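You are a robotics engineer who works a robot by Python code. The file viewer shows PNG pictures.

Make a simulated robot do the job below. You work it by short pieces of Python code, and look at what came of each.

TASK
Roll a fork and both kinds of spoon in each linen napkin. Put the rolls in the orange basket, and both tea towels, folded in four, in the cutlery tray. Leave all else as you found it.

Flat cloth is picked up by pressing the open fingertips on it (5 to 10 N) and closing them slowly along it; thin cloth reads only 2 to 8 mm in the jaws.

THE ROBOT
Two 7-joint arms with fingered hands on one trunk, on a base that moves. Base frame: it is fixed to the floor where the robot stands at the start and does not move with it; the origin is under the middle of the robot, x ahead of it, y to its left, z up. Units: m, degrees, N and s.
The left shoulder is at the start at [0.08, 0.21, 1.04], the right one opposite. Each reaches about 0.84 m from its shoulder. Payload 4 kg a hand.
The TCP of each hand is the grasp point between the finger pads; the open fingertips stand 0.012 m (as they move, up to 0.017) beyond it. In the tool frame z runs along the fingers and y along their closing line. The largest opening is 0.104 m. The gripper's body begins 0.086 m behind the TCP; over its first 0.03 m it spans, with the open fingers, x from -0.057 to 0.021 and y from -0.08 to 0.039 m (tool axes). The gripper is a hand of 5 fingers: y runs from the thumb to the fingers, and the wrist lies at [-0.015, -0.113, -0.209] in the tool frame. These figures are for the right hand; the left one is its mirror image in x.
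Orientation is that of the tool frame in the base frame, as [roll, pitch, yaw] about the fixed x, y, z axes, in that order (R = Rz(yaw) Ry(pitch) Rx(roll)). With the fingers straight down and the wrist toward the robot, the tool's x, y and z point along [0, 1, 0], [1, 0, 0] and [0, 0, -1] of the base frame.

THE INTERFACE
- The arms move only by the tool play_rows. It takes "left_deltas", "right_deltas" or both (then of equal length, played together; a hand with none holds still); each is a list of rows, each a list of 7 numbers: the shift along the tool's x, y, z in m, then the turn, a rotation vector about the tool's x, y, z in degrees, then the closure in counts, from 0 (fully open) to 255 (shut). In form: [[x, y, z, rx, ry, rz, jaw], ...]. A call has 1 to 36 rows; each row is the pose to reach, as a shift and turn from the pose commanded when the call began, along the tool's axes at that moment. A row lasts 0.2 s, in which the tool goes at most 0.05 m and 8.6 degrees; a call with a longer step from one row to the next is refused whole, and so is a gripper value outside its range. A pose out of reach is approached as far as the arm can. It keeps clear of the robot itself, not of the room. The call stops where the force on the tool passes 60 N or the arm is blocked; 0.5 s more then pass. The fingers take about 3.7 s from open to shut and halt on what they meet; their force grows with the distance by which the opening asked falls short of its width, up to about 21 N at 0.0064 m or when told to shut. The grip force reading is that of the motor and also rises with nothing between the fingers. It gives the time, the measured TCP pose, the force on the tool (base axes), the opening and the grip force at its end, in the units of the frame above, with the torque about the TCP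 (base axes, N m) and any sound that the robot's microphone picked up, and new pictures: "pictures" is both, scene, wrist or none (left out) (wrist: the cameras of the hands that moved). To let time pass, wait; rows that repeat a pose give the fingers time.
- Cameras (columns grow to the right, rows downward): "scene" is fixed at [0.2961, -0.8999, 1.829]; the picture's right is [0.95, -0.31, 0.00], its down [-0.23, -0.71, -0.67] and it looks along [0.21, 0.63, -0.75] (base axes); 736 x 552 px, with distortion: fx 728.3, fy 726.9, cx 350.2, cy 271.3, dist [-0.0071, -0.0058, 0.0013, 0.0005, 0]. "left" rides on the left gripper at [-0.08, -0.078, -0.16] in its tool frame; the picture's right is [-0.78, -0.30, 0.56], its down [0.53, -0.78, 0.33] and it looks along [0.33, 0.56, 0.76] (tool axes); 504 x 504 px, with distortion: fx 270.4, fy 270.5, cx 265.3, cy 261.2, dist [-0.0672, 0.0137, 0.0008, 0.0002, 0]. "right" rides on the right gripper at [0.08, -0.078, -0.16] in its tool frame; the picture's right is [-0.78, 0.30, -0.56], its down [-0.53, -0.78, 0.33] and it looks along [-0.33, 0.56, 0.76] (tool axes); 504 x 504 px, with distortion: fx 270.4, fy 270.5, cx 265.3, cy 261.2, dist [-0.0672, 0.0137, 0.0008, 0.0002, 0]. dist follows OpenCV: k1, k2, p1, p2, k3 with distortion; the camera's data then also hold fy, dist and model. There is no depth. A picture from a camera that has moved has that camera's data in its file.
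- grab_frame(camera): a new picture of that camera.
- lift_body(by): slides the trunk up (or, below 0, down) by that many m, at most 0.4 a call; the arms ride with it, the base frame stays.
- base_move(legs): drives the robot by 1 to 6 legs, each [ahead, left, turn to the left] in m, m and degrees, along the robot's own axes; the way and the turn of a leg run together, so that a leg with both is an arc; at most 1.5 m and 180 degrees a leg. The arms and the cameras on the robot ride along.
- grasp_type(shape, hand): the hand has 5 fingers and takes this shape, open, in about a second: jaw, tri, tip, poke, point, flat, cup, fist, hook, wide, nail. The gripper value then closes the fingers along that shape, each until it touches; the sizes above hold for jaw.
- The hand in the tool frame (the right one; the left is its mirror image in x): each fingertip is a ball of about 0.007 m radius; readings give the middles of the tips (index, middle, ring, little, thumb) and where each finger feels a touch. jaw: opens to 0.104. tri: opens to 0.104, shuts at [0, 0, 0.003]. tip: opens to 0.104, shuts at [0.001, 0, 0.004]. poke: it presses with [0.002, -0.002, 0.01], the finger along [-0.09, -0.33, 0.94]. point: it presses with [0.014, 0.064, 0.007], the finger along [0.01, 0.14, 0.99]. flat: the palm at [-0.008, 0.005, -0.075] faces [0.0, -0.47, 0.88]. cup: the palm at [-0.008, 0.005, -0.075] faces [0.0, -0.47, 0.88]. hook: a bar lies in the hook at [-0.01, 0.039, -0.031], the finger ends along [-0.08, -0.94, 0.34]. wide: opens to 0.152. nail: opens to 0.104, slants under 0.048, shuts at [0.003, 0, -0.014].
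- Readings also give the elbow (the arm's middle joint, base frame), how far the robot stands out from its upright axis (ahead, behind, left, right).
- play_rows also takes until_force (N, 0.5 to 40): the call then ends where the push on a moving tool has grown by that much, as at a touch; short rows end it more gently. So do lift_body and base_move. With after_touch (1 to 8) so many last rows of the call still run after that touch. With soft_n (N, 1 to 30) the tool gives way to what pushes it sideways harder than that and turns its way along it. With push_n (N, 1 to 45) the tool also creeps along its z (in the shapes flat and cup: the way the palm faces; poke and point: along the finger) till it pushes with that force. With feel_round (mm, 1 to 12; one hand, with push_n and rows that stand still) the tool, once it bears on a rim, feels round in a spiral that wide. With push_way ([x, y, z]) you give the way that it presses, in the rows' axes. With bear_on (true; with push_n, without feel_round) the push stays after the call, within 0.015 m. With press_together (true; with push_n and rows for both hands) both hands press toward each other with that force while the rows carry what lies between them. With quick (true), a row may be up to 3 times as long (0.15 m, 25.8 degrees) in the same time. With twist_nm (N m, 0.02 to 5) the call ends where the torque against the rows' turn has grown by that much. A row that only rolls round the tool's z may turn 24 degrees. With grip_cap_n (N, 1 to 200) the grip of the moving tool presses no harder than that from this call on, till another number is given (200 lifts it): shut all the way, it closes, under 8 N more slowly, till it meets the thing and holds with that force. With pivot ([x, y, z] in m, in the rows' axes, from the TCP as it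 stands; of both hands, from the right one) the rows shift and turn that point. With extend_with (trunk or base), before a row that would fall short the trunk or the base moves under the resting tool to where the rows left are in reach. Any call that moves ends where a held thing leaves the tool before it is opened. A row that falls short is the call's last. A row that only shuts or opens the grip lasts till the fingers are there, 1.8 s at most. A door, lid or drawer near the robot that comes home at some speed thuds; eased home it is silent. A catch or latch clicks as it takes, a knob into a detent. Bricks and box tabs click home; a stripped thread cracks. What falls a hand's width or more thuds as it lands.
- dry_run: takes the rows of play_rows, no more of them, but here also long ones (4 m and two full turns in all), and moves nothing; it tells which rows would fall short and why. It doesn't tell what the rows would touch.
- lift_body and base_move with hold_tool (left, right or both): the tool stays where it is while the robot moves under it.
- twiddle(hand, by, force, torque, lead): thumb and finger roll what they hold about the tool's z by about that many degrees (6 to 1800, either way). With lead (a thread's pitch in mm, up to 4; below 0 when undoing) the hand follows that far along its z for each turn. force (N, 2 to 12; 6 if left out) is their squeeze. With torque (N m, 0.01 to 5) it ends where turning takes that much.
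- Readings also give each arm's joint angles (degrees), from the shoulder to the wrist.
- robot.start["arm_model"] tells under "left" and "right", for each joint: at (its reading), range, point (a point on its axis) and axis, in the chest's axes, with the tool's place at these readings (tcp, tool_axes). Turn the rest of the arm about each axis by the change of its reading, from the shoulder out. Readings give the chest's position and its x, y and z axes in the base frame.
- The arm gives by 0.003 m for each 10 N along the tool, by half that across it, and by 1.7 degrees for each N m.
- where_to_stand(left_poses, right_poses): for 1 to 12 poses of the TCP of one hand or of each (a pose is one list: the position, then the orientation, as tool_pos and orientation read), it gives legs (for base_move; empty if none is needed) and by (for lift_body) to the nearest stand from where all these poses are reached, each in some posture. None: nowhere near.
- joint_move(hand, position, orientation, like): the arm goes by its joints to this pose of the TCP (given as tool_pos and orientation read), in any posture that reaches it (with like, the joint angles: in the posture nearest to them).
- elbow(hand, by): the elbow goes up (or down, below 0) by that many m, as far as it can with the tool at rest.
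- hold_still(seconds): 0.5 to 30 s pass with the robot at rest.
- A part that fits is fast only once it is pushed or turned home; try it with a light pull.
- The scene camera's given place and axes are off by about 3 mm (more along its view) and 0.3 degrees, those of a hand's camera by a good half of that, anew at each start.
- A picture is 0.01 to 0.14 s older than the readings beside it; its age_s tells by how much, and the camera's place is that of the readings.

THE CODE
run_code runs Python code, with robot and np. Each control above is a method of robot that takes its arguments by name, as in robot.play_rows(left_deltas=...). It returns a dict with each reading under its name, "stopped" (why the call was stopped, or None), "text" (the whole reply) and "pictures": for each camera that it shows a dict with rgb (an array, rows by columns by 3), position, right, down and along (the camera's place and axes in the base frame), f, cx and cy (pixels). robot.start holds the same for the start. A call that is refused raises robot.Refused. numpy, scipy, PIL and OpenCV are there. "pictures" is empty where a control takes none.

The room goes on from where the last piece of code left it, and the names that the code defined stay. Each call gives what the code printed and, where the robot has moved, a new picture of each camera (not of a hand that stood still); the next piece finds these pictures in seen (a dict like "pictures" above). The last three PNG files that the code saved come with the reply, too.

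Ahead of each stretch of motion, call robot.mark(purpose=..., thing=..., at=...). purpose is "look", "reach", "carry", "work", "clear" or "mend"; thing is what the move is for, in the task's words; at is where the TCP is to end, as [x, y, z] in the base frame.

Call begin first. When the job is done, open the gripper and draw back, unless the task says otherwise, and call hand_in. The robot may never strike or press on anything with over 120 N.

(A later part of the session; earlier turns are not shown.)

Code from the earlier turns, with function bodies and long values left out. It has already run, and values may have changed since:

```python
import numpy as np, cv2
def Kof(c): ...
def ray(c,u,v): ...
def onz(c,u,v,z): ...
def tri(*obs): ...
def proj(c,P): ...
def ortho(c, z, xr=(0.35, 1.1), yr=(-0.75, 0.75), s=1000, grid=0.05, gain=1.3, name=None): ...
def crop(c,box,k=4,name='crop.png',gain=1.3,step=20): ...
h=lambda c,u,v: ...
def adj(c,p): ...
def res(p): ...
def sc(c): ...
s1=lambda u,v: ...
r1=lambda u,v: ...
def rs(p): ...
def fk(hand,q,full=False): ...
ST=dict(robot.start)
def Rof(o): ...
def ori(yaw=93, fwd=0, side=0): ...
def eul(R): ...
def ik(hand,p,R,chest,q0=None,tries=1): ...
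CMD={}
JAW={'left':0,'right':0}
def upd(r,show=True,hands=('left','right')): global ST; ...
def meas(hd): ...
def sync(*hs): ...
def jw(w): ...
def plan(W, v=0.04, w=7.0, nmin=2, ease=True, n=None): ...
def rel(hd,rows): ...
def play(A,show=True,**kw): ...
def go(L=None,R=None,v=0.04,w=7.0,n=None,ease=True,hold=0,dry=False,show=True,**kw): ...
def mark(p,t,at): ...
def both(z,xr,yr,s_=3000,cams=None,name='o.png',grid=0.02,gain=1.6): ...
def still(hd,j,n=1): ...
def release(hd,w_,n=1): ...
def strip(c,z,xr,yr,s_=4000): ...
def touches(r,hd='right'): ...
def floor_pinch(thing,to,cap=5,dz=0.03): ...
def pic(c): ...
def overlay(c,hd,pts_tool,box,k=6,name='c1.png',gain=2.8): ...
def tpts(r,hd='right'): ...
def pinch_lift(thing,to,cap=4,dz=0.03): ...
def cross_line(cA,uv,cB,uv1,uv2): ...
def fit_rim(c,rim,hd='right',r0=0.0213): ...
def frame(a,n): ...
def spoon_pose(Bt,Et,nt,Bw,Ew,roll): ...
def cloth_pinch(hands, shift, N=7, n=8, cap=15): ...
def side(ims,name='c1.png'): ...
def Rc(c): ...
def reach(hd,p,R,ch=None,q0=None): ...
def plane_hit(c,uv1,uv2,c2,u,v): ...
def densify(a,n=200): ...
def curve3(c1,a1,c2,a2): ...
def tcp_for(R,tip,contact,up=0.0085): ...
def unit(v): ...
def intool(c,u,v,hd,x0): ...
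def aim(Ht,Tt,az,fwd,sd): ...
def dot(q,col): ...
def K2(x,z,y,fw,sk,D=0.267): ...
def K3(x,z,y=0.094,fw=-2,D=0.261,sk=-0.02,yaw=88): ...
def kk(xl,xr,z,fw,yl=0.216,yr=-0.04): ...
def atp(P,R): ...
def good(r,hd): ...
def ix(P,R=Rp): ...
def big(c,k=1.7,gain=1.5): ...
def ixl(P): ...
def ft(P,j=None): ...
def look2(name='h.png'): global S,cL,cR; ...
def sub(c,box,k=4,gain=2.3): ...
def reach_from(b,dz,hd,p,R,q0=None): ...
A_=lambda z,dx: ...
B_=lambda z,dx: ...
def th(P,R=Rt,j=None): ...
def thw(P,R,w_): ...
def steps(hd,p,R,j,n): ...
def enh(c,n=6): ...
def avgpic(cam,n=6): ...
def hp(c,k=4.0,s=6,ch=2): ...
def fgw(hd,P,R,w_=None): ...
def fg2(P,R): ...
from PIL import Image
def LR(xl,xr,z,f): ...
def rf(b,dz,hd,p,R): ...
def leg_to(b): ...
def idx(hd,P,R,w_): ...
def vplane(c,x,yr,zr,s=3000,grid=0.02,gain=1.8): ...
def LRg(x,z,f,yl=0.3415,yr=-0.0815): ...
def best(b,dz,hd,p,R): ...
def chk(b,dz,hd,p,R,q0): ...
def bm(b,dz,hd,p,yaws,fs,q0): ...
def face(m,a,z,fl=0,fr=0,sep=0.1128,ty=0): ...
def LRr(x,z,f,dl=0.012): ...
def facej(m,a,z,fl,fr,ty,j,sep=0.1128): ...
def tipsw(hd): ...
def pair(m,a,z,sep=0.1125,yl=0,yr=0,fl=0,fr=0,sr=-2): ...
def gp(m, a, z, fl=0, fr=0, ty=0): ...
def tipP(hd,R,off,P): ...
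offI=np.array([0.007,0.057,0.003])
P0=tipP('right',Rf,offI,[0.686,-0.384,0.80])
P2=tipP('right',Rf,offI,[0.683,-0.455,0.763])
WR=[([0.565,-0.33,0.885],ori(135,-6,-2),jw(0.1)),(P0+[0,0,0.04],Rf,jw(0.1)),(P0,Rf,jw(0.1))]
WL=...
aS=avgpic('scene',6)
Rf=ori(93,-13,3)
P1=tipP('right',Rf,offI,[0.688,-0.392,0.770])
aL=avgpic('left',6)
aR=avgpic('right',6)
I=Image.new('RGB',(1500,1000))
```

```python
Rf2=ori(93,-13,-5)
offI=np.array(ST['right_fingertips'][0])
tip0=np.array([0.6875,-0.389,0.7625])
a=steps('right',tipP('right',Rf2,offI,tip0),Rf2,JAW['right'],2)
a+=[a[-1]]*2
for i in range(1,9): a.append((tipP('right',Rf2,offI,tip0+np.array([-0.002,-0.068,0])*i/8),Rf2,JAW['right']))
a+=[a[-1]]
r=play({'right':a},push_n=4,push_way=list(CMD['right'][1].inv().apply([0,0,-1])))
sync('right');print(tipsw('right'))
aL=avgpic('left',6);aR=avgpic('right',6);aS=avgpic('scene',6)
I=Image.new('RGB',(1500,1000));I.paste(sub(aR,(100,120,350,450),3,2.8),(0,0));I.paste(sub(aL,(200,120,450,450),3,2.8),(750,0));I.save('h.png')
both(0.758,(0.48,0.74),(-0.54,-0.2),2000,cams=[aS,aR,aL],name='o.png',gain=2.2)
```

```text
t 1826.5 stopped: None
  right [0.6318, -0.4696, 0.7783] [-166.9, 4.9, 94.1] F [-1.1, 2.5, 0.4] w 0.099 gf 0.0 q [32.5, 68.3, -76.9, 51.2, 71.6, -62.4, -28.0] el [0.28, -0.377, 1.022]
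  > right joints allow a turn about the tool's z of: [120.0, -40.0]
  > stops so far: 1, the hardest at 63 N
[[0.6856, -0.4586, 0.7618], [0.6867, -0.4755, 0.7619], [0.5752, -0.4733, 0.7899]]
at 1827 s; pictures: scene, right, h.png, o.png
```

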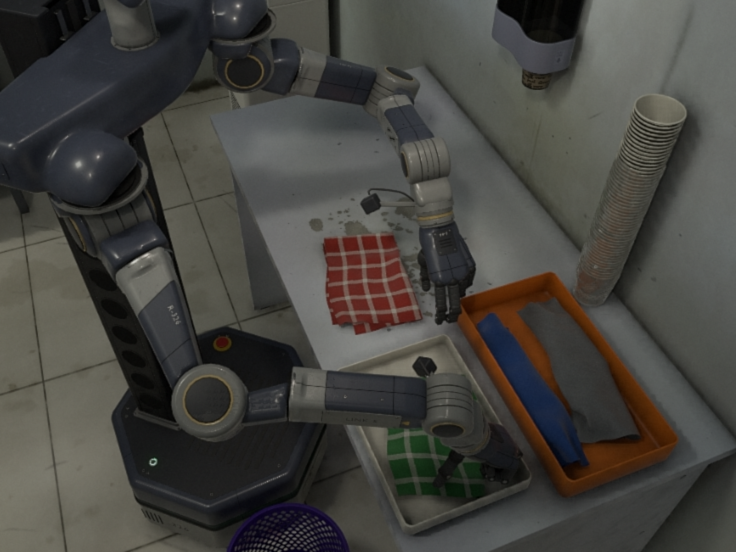

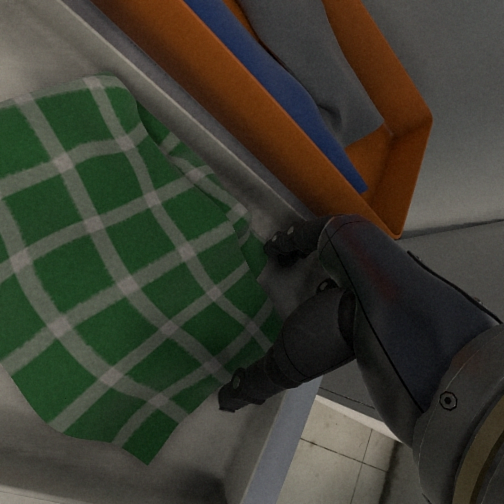

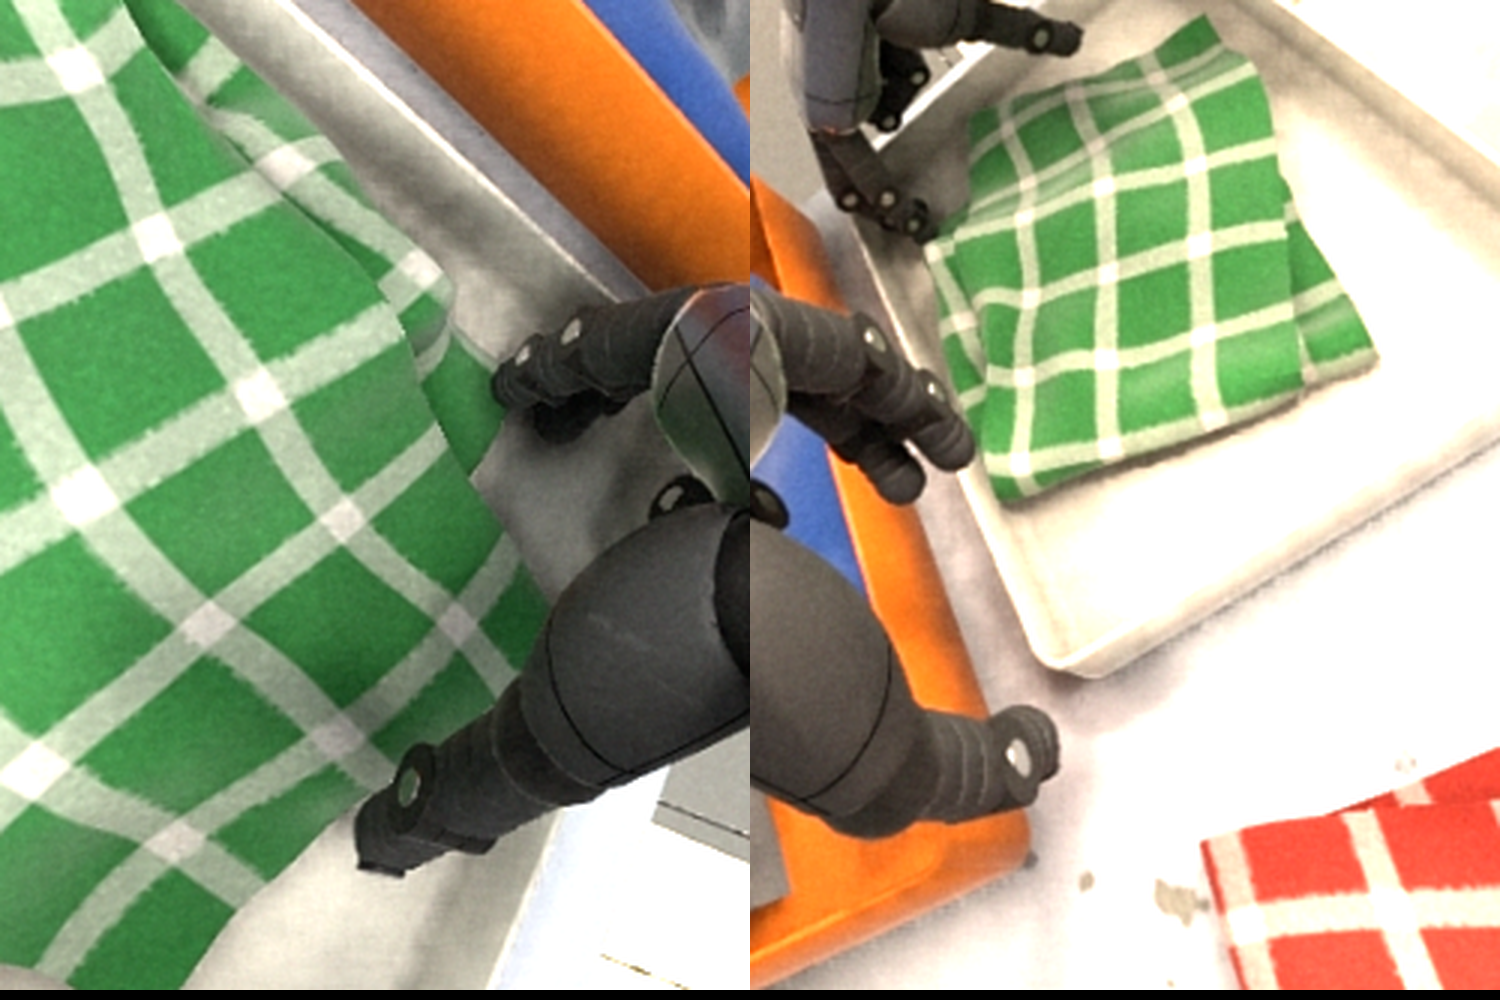

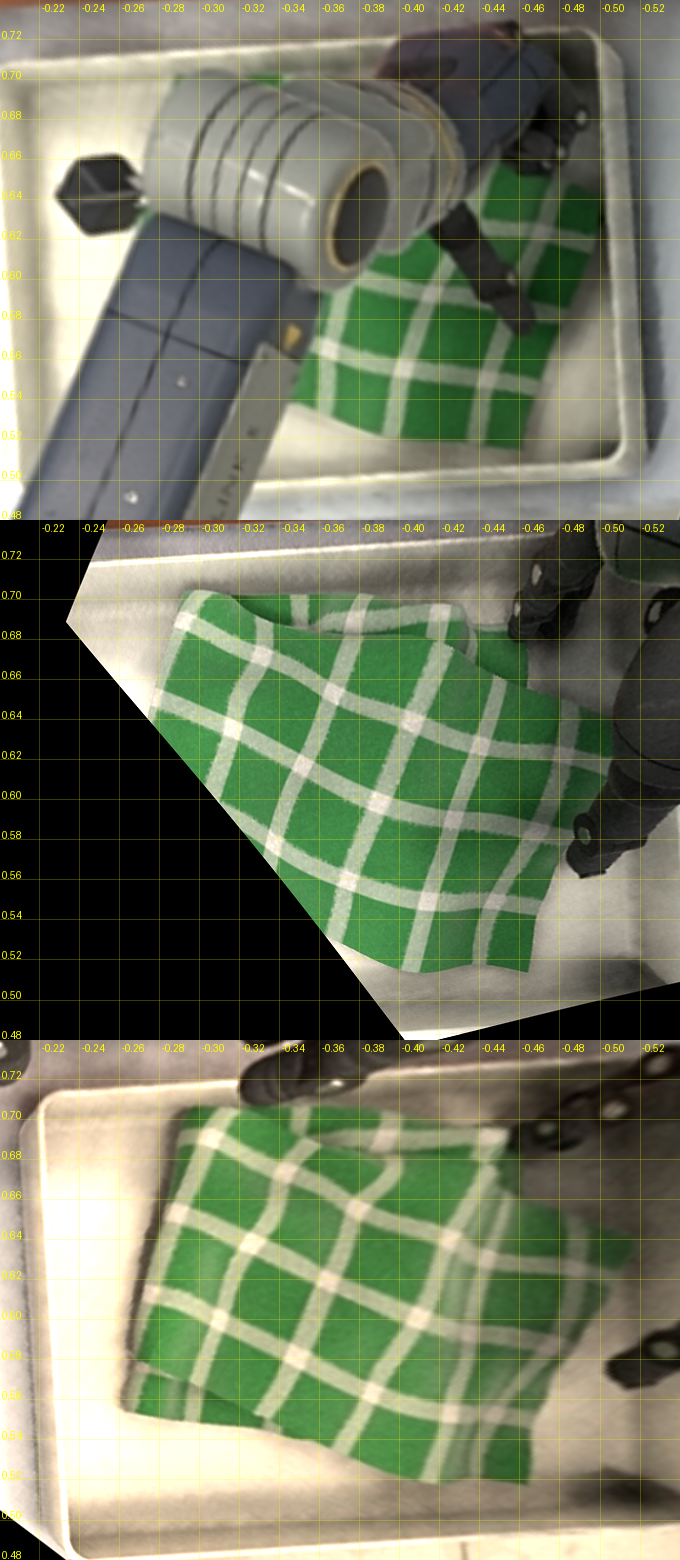

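```python
mark('mend','green tea towel',[0.672,-0.277,0.768])
RLd=ori(0,2,0)
WL=[([0.672,-0.29,0.845],RLd,jw(0.012)),([0.672,-0.318,0.805],RLd,jw(0.008)),([0.672,-0.318,0.772],RLd,jw(0.008))]
r=go(L=WL,v=0.02,dry=True)
r=go(L=WL,v=0.02,hold=1)
aL=avgpic('left',6);aR=avgpic('right',6)
I=Image.new('RGB',(1500,1000));I.paste(sub(aR,(60,20,310,350),3,2.8),(0,0));I.paste(sub(aL,(200,120,450,450),3,2.8),(750,0));I.save('h.png')
print(tipsw('left'),tipsw('right'))
```

```text
12 rows; every row is in reach
left fingertips at the last pose, as now bent (base frame): [[0.663, -0.355, 0.769], [0.68, -0.355, 0.769], [0.697, -0.309, 0.826], [0.708, -0.308, 0.832], [0.672, -0.28, 0.767]]
t 1829.5 stopped: None
  left [0.6721, -0.3181, 0.7721] [178.0, 0.2, 0.2] F [-0.3, -0.1, 0.9] w 0.0084 gf 0.1 q [7.4, 61.5, -78.0, 60.6, 60.1, -46.5, -0.7] el [0.699, 0.105, 0.991]
  > left joints allow a turn about the tool's z of: [60.0, -110.0]
  > stops so far: 1, the hardest at 63 N
[[0.6651, -0.3302, 0.7686], [0.6813, -0.3291, 0.769], [0.6718, -0.3062, 0.7676]] [[0.678, -0.4595, 0.7628], [0.6868, -0.4753, 0.7623], [0.5752, -0.4731, 0.7901]]
at 1830 s; pictures: scene, right, left, h.png
```

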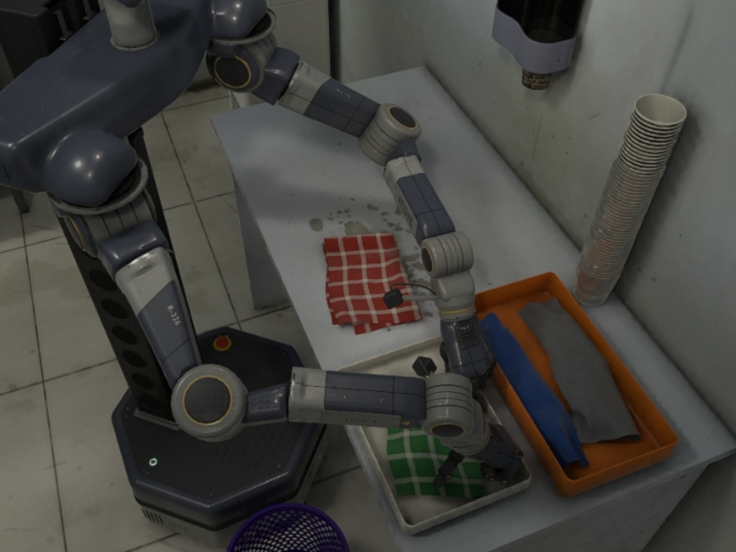

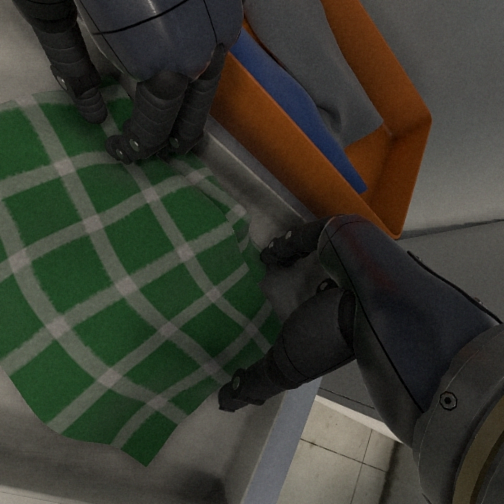

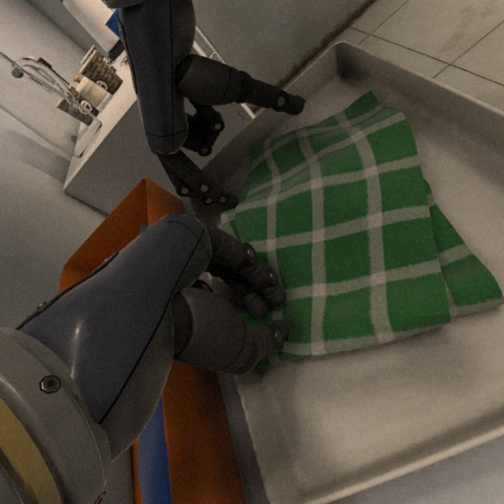

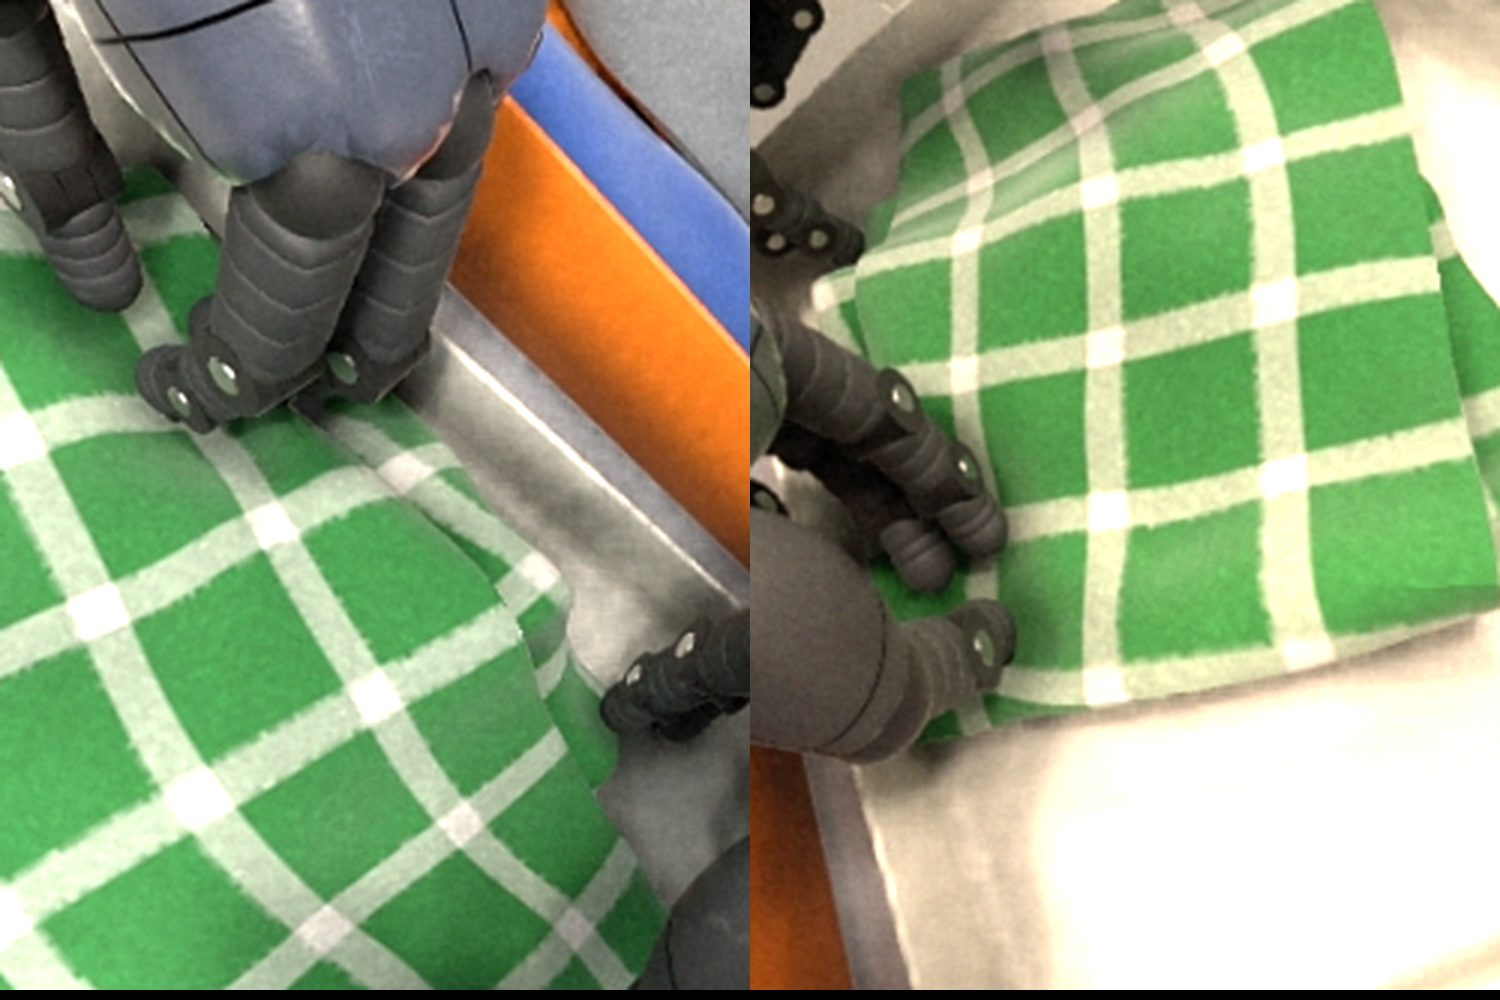

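```python
p,R=CMD['left']
aL_=[(p,R,JAW['left'])]*4+[(p+np.array([-0.014,0.044,0])*i/7,R,JAW['left']) for i in range(1,8)];aL_+=[aL_[-1]]
aR_=[(*CMD['right'],JAW['right'])]*len(aL_)
r=play({'left':aL_,'right':aR_},push_n=4)
sync();print(tipsw('left'),tipsw('right'))
aL=avgpic('left',6);aR=avgpic('right',6);aS=avgpic('scene',6)
I=Image.new('RGB',(1500,1000));I.paste(sub(aR,(60,120,310,450),3,2.8),(0,0));I.paste(sub(aL,(200,60,450,390),3,2.8),(750,0));I.save('h.png')
both(0.758,(0.48,0.74),(-0.54,-0.2),2000,cams=[aS,aR,aL],name='o.png',gain=2.2)
```

```text
t 1832.5 stopped: None
  left [0.6581, -0.2735, 0.7674] [177.9, 0.3, 0.2] F [-0.4, -0.8, 2.1] w 0.0073 gf 2.9 q [16.5, 56.9, -81.2, 73.5, 53.6, -49.1, 4.1] el [0.703, 0.149, 0.972]
  right [0.6314, -0.4692, 0.7782] [-167.2, 4.9, 94.2] F [-2.7, 1.6, 3.7] w 0.095 gf 0.1 q [32.6, 68.0, -76.8, 51.3, 71.5, -62.2, -28.1] el [0.279, -0.377, 1.022]
  > right_touch: [-, [-0.0049, 0.0603, 0.0127], -, -, -]
  > left joints allow a turn about the tool's z of: [80.0, -140.0]
  > right joints allow a turn about the tool's z of: [120.0, -40.0]
  > stops so far: 1, the hardest at 63 N
[[0.65, -0.2804, 0.7653], [0.6672, -0.28, 0.7657], [0.6574, -0.2691, 0.7662]] [[0.6786, -0.4587, 0.7613], [0.6864, -0.475, 0.7621], [0.5747, -0.473, 0.7895]]
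at 1833 s; pictures: scene, left, h.png, o.png
```

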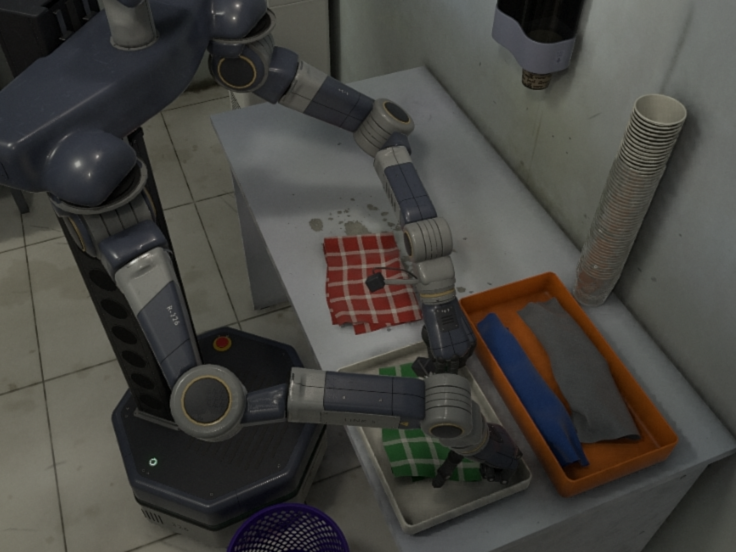

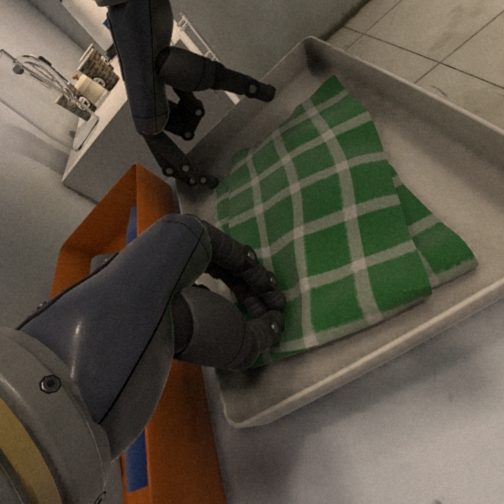

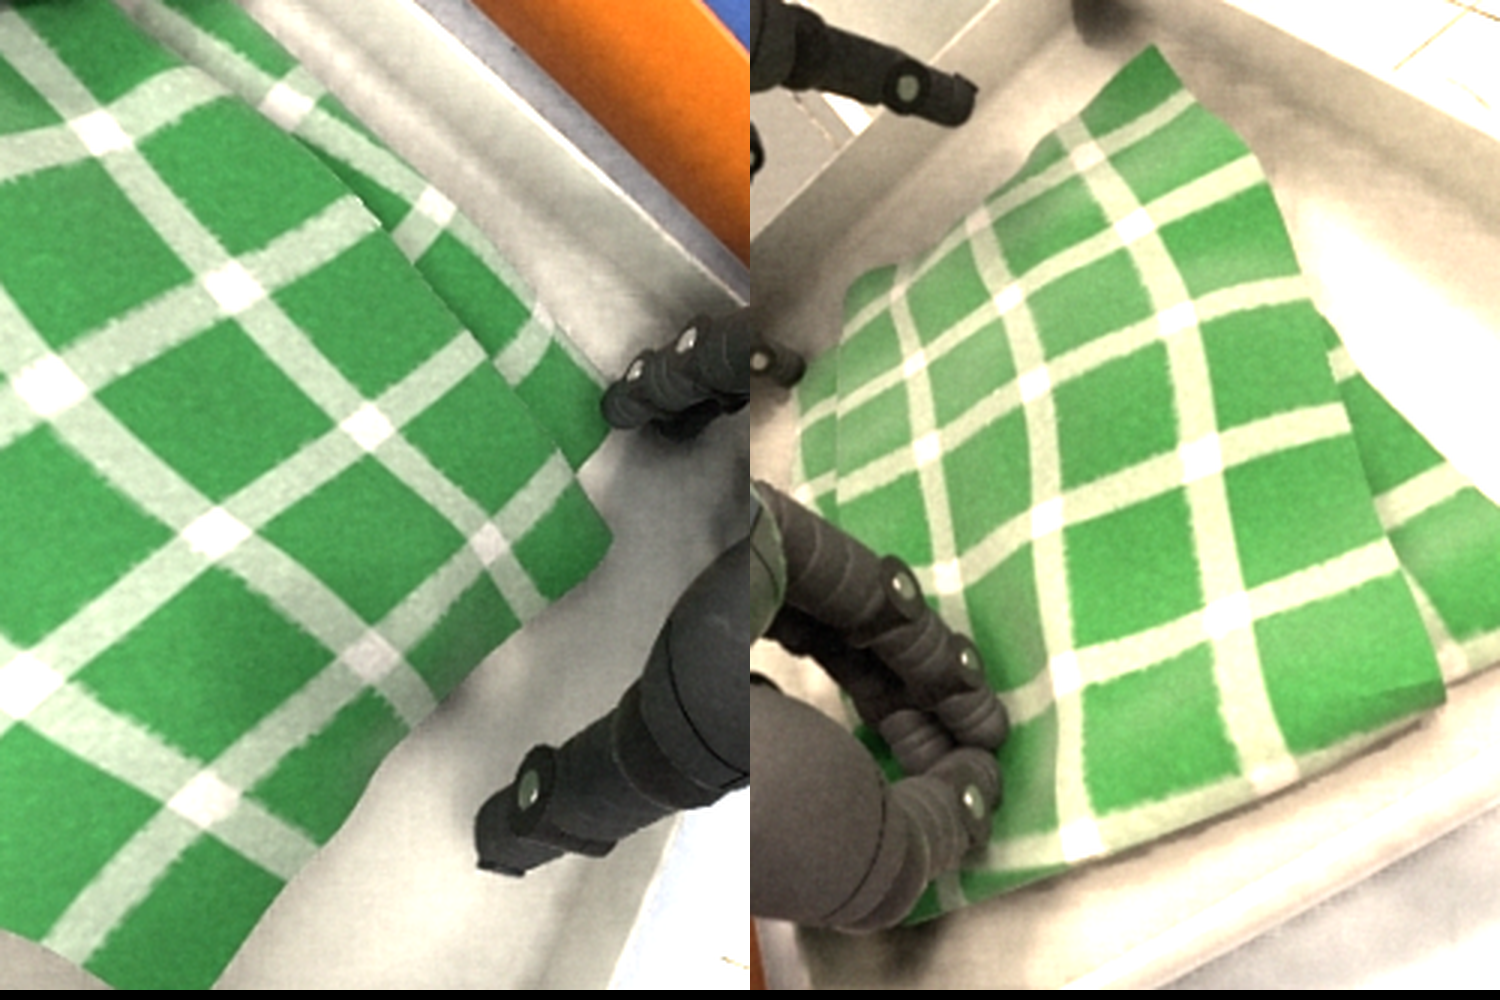

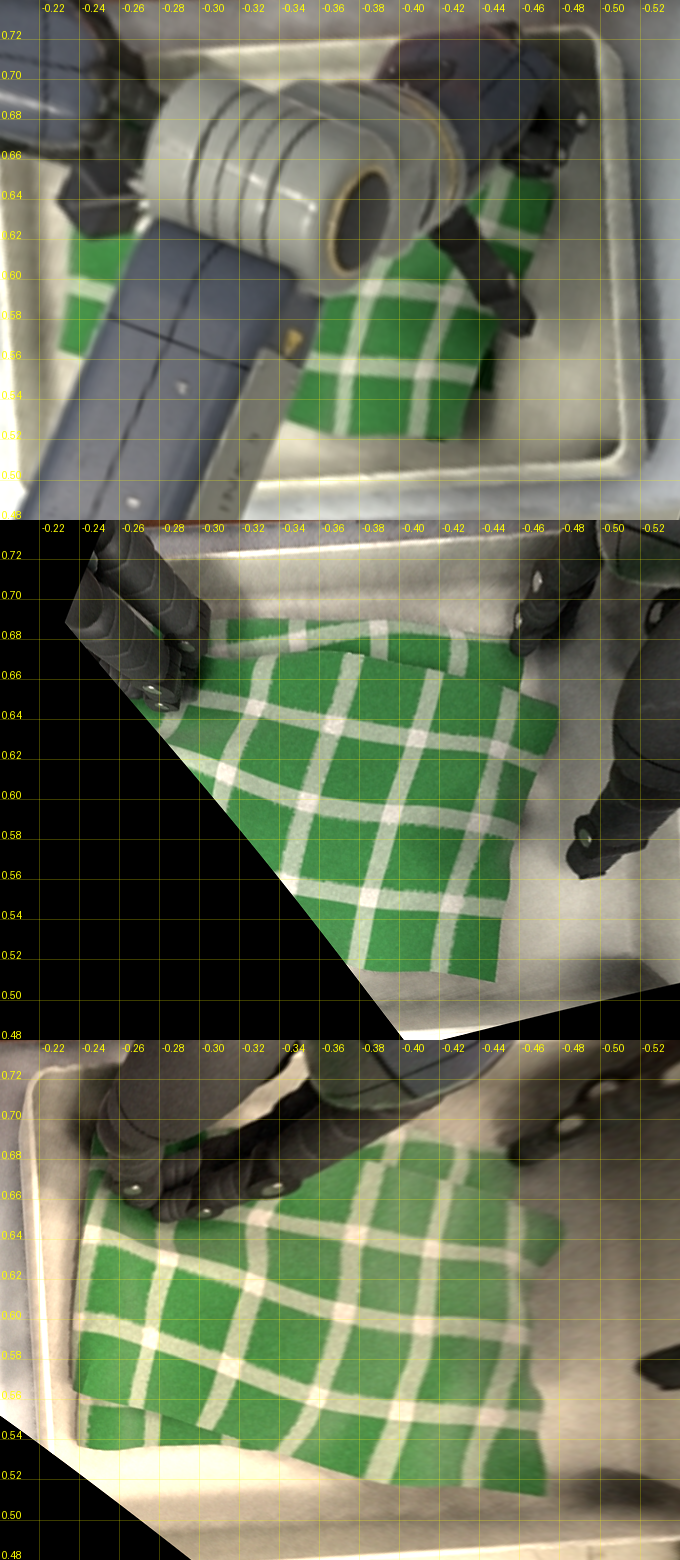

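```python
mark('clear','green tea towel',[0.56,-0.25,0.88])
pl=CMD['left'][0].copy();pr=CMD['right'][0].copy()
WL=[(pl+[0,0,0.04],CMD['left'][1],None),([0.668,-0.20,0.86],ori(0,0),jw(0.04))]
WR=[(pr+[-0.005,0,0.04],CMD['right'][1],None),([0.575,-0.44,0.86],ori(100,-8),jw(0.06))]
r=go(L=WL,R=WR,v=0.022)
aL=avgpic('left',6);aR=avgpic('right',6);aS=avgpic('scene',10)
big(aR,2,2.4).save('h.png')
sub(aS,(350,350,510,510),6,2.2).save('s.png')
```

```text
t 1835.0 stopped: None
  left [0.668, -0.1995, 0.8602] [179.8, -0.1, -0.1] F [-1.9, 0.8, 0.3] w 0.0398 gf 0.0 q [30.2, 63.1, -78.4, 94.1, 59.1, -65.0, 6.5] el [0.73, 0.205, 0.999]
  right [0.5752, -0.4398, 0.8581] [-171.7, 0.0, 99.8] F [-1.2, -0.2, -0.3] w 0.057 gf 0.0 q [47.3, 69.6, -72.6, 71.9, 78.6, -73.7, -29.3] el [0.209, -0.389, 1.028]
  > left joints allow a turn about the tool's z of: [160.0, -170.0]
  > right joints allow a turn about the tool's z of: [180.0, -70.0]
  > stops so far: 1, the hardest at 63 N
at 1835 s; pictures: scene, right, left, h.png, s.png
```

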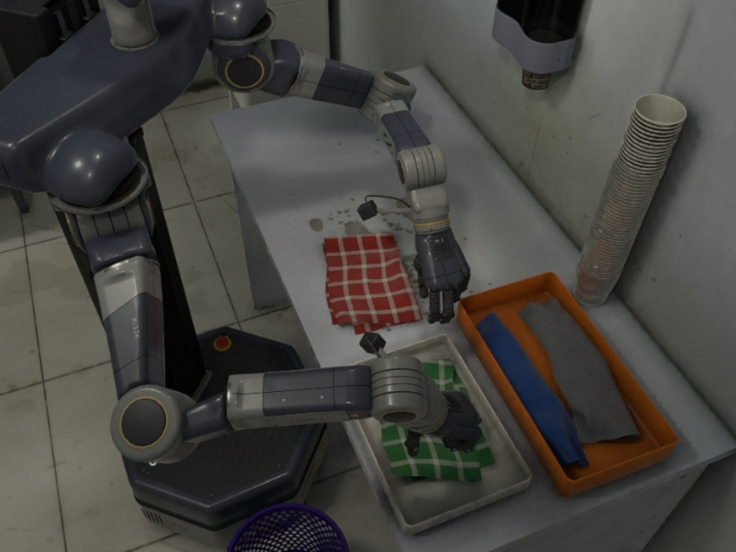

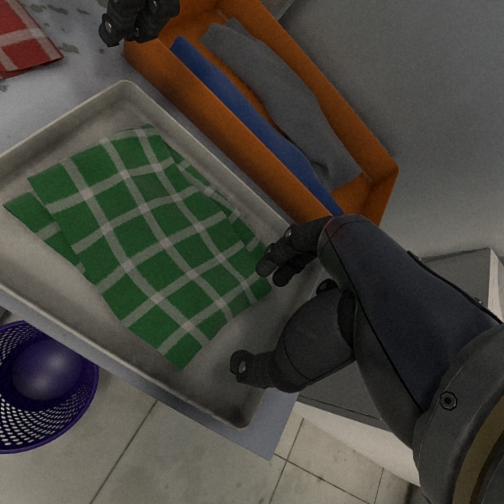

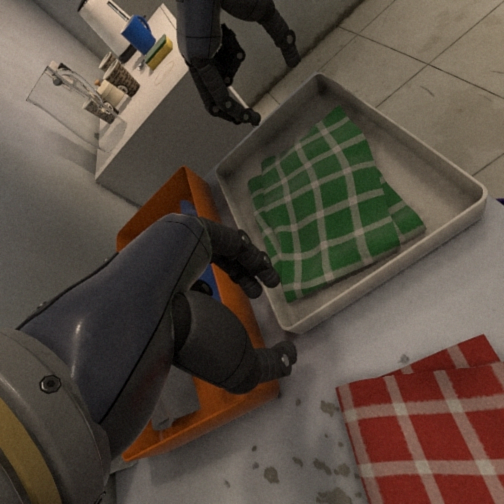

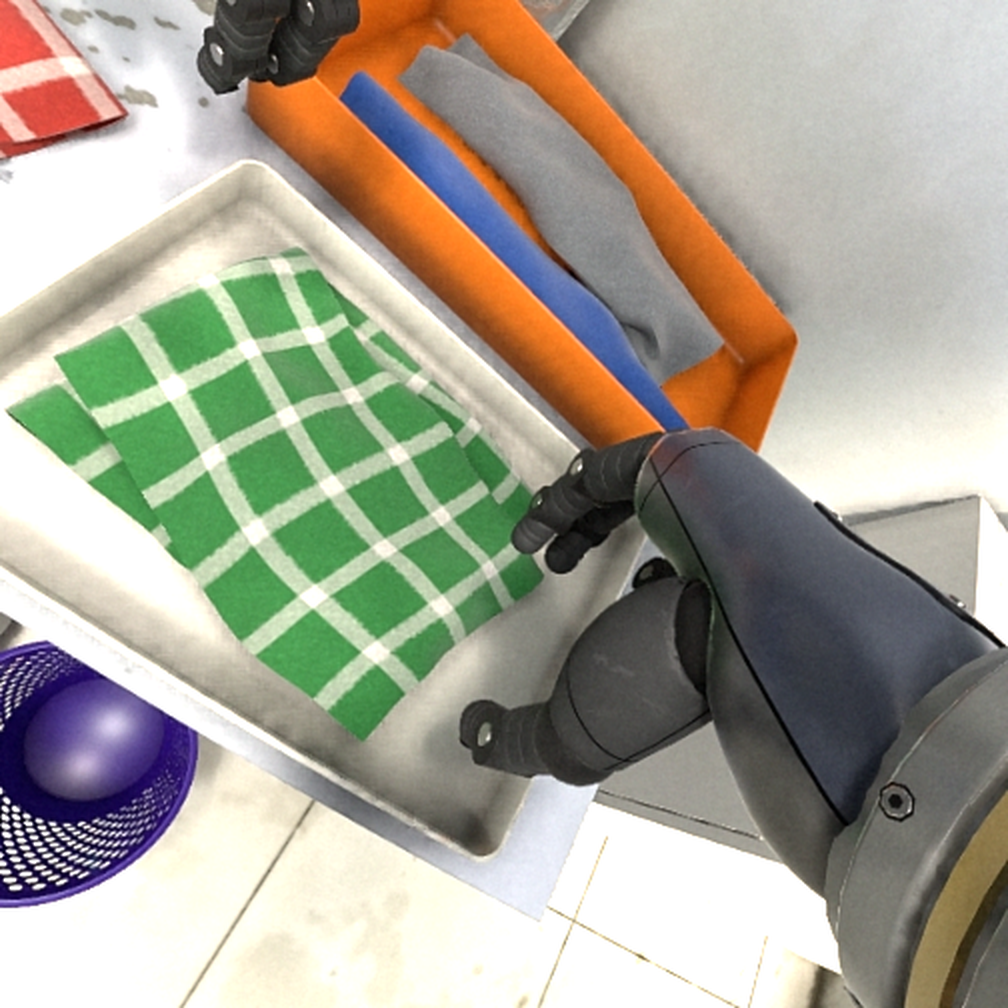

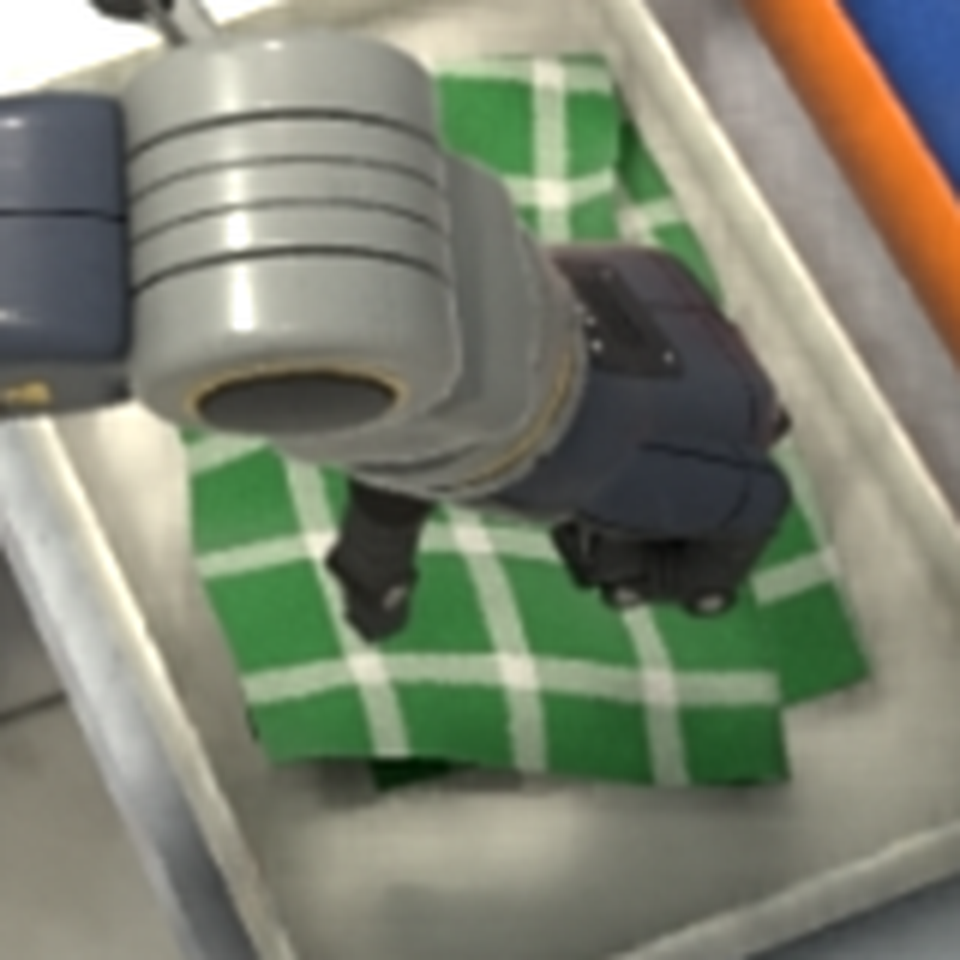

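```python
RLs=ori(-8,5,-7);RRs=ori(172,-5,-7)
j=jw(0.03)
WL=[([0.685,-0.08,0.86],ori(-4,2,-3),j),([0.69,0.04,0.84],RLs,j),([0.680,0.078,0.80],RLs,j)]
WR=[([0.55,-0.25,0.87],ori(135,-5,-3),j),([0.57,0.0,0.85],ori(170,-5,-7),j),([0.585,0.090,0.80],RRs,j)]
r=go(L=WL+[([0.680,0.078,0.764],RLs,j)],R=WR+[([0.585,0.090,0.764],RRs,j)],v=0.04,w=7,dry=True)
```

```text
17 rows; every row is in reach
left fingertips at the last pose, as now bent (base frame): [[0.669, 0.052, 0.763], [0.686, 0.049, 0.761], [0.715, 0.084, 0.815], [0.726, 0.084, 0.82], [0.686, 0.105, 0.758]]
right fingertips at the last pose, as now bent (base frame): [[0.584, 0.125, 0.752], [0.601, 0.123, 0.754], [0.604, 0.085, 0.819], [0.615, 0.084, 0.827], [0.582, 0.055, 0.761]]
at 1835 s; pictures: scene
```

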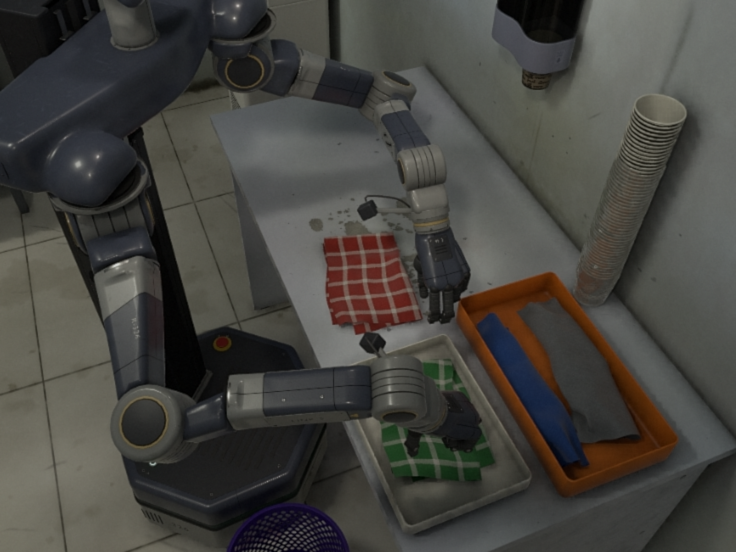

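```python
print(WL); print(WR); print(CMD, JAW)
from PIL import Image
p=robot.grab_frame(camera='scene')
print(p.keys())
```

```text
[([0.685, -0.08, 0.86], Rotation.from_matrix(array([[ 0.99606951, -0.06971398, -0.0546396 ],
                            [-0.07148292, -0.99695636, -0.031116  ],
                            [-0.05230407,  0.0348995 , -0.9980212 ]])), 181.44230769230768), ([0.69, 0.04, 0.84], Rotation.from_matrix(array([[ 0.98140852, -0.13864351, -0.13272264],
                            [-0.14865397, -0.9864998 , -0.06870329],
                            [-0.12140559,  0.08715574, -0.98876921]])), 181.44230769230768), ([0.68, 0.078, 0.8], Rotation.from_matrix(array([[ 0.98140852, -0.13864351, -0.13272264],
                            [-0.14865397, -0.9864998 , -0.06870329],
                            [-0.12140559,  0.08715574, -0.98876921]])), 181.44230769230768)]
[([0.55, -0.25, 0.87], Rotation.from_matrix(array([[-0.7093631 ,  0.70441603, -0.02453685],
                            [ 0.70291233,  0.70441603, -0.09855107],
                            [-0.0521368 , -0.08715574, -0.99482945]])), 181.44230769230768), ([0.57, 0.0, 0.85], Rotation.from_matrix(array([[-0.97931157,  0.17298739,  0.10499625],
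                            [ 0.16189358,  0.98106026, -0.10635426],
                            [-0.12140559, -0.08715574, -0.98876921]])), 181.44230769230768), ([0.585, 0.09, 0.8], Rotation.from_matrix(array([[-0.984365  ,  0.13864351,  0.108644  ],
                            [ 0.12761748,  0.9864998 , -0.10262516],
                            [-0.12140559, -0.08715574, -0.98876921]])), 181.44230769230768)]
{'left': (array([ 0.668, -0.2  ,  0.86 ]), Rotation.from_matrix(array([[ 1.00000000e+00, -4.33680869e-19,  8.67361738e-19],
                            [-4.33680869e-19, -1.00000000e+00, -1.24901784e-16],
                            [ 8.67361738e-19,  1.24901784e-16, -1.00000000e+00]]))), 'right': (array([ 0.575, -0.44 ,  0.86 ]), Rotation.from_matrix(array([[-1.73648178e-01,  9.75223672e-01, -1.37058749e-01],
                            [ 9.84807753e-01,  1.71958246e-01, -2.41671554e-02],
                            [-1.38777878e-17, -1.39173101e-01, -9.90268069e-01]])))} {'left': 157, 'right': 108}
dict_keys(['stopped', 'text', 'taken', 'pictures'])
at 1835 s; pictures: none, as the robot has not moved
```

```python
cs=avgpic('scene',6)
big(cs,1.7,1.2).save('s.png')
both(0.76,(0.42,0.82),(-0.58,0.2),1500,[cs],'o.png',gain=1.3)
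```

```text
at 1835 s; pictures: s.png, o.png
```

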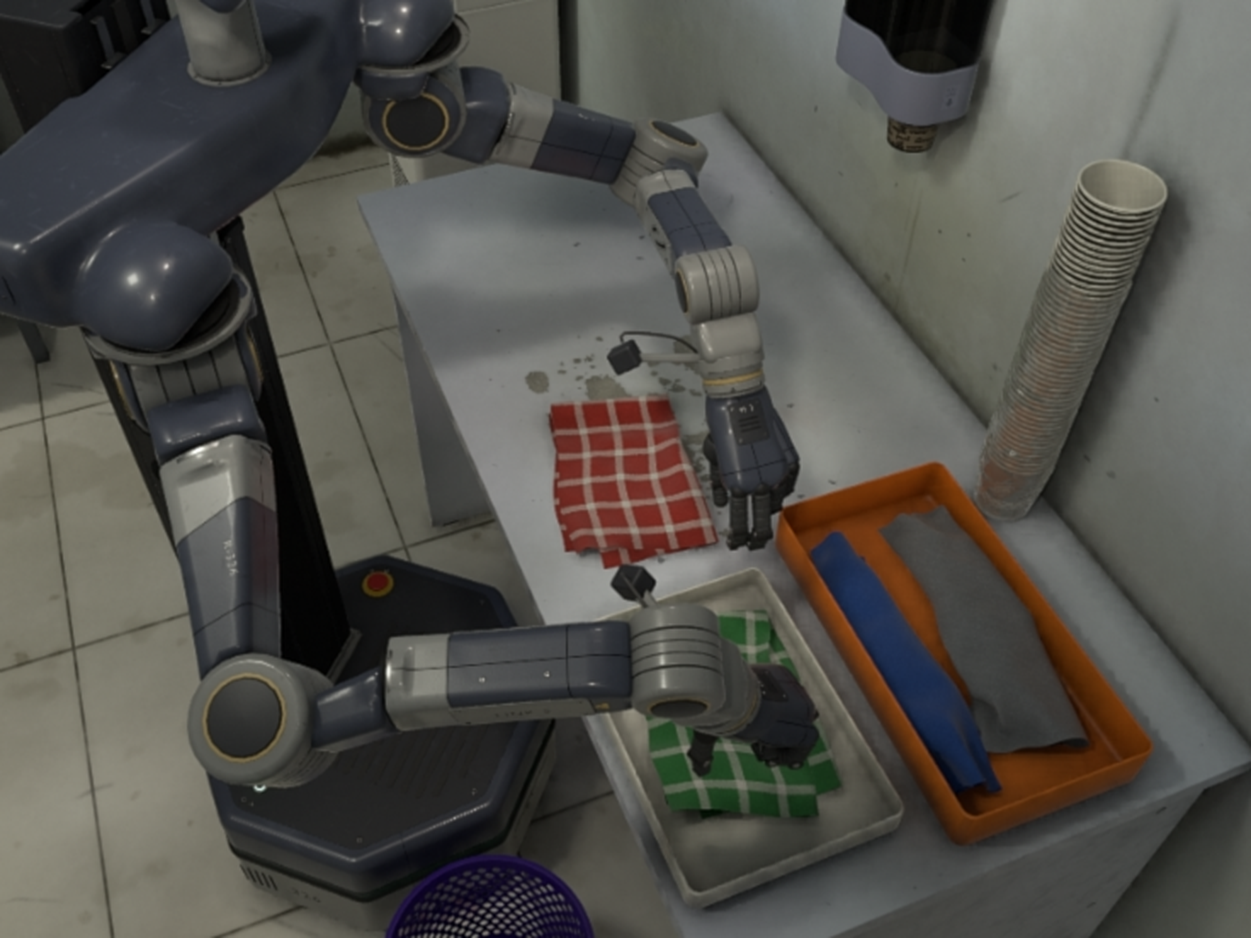

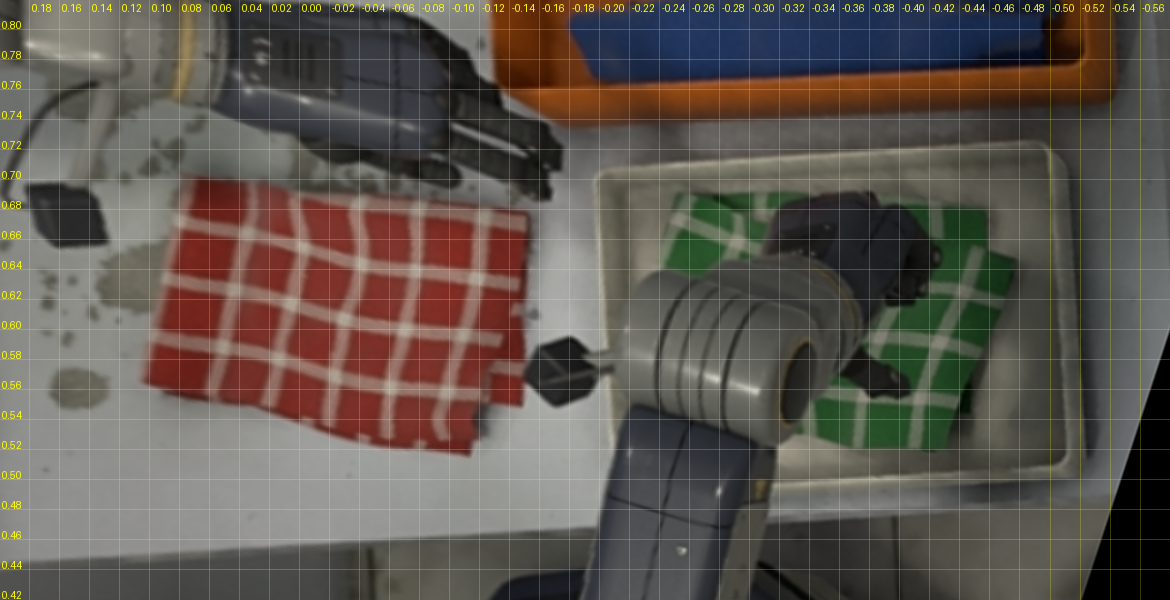

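```python
mark('reach','red tea towel',[0.680,0.078,0.80])
r=go(L=WL,R=WR,v=0.04,w=7)
print(tipsw('left'),tipsw('right'))
cl=avgpic('left',5);cr=avgpic('right',5);cs=avgpic('scene',4)
both(0.76,(0.50,0.76),(-0.06,0.18),2500,[cl,cr,cs],'o.png',gain=1.6)
```

```text
t 1839.4 stopped: None
  left [0.6819, 0.078, 0.7997] [174.8, 6.5, -8.9] F [-0.2, -0.6, 1.0] w 0.0304 gf 0.1 q [100.5, 49.6, -98.5, 110.7, 85.6, -74.2, -50.7] el [0.552, 0.435, 0.946]
  right [0.5862, 0.0896, 0.7963] [-175.0, 6.6, 172.4] F [-0.8, 1.9, -0.5] w 0.0306 gf 0.0 q [-6.1, 59.3, -85.8, 91.1, 68.2, -62.8, -29.1] el [0.413, -0.262, 0.984]
  > left joints allow a turn about the tool's z of: [170.0, -110.0]
  > right joints allow a turn about the tool's z of: [120.0, -150.0]
  > stops so far: 1, the hardest at 63 N
[[0.6688, 0.0574, 0.799], [0.6866, 0.0546, 0.797], [0.6853, 0.1005, 0.7939]] [[0.582, 0.1112, 0.7889], [0.5985, 0.1102, 0.7912], [0.5836, 0.0675, 0.7953]]
at 1839 s; pictures: scene, right, left, o.png
```

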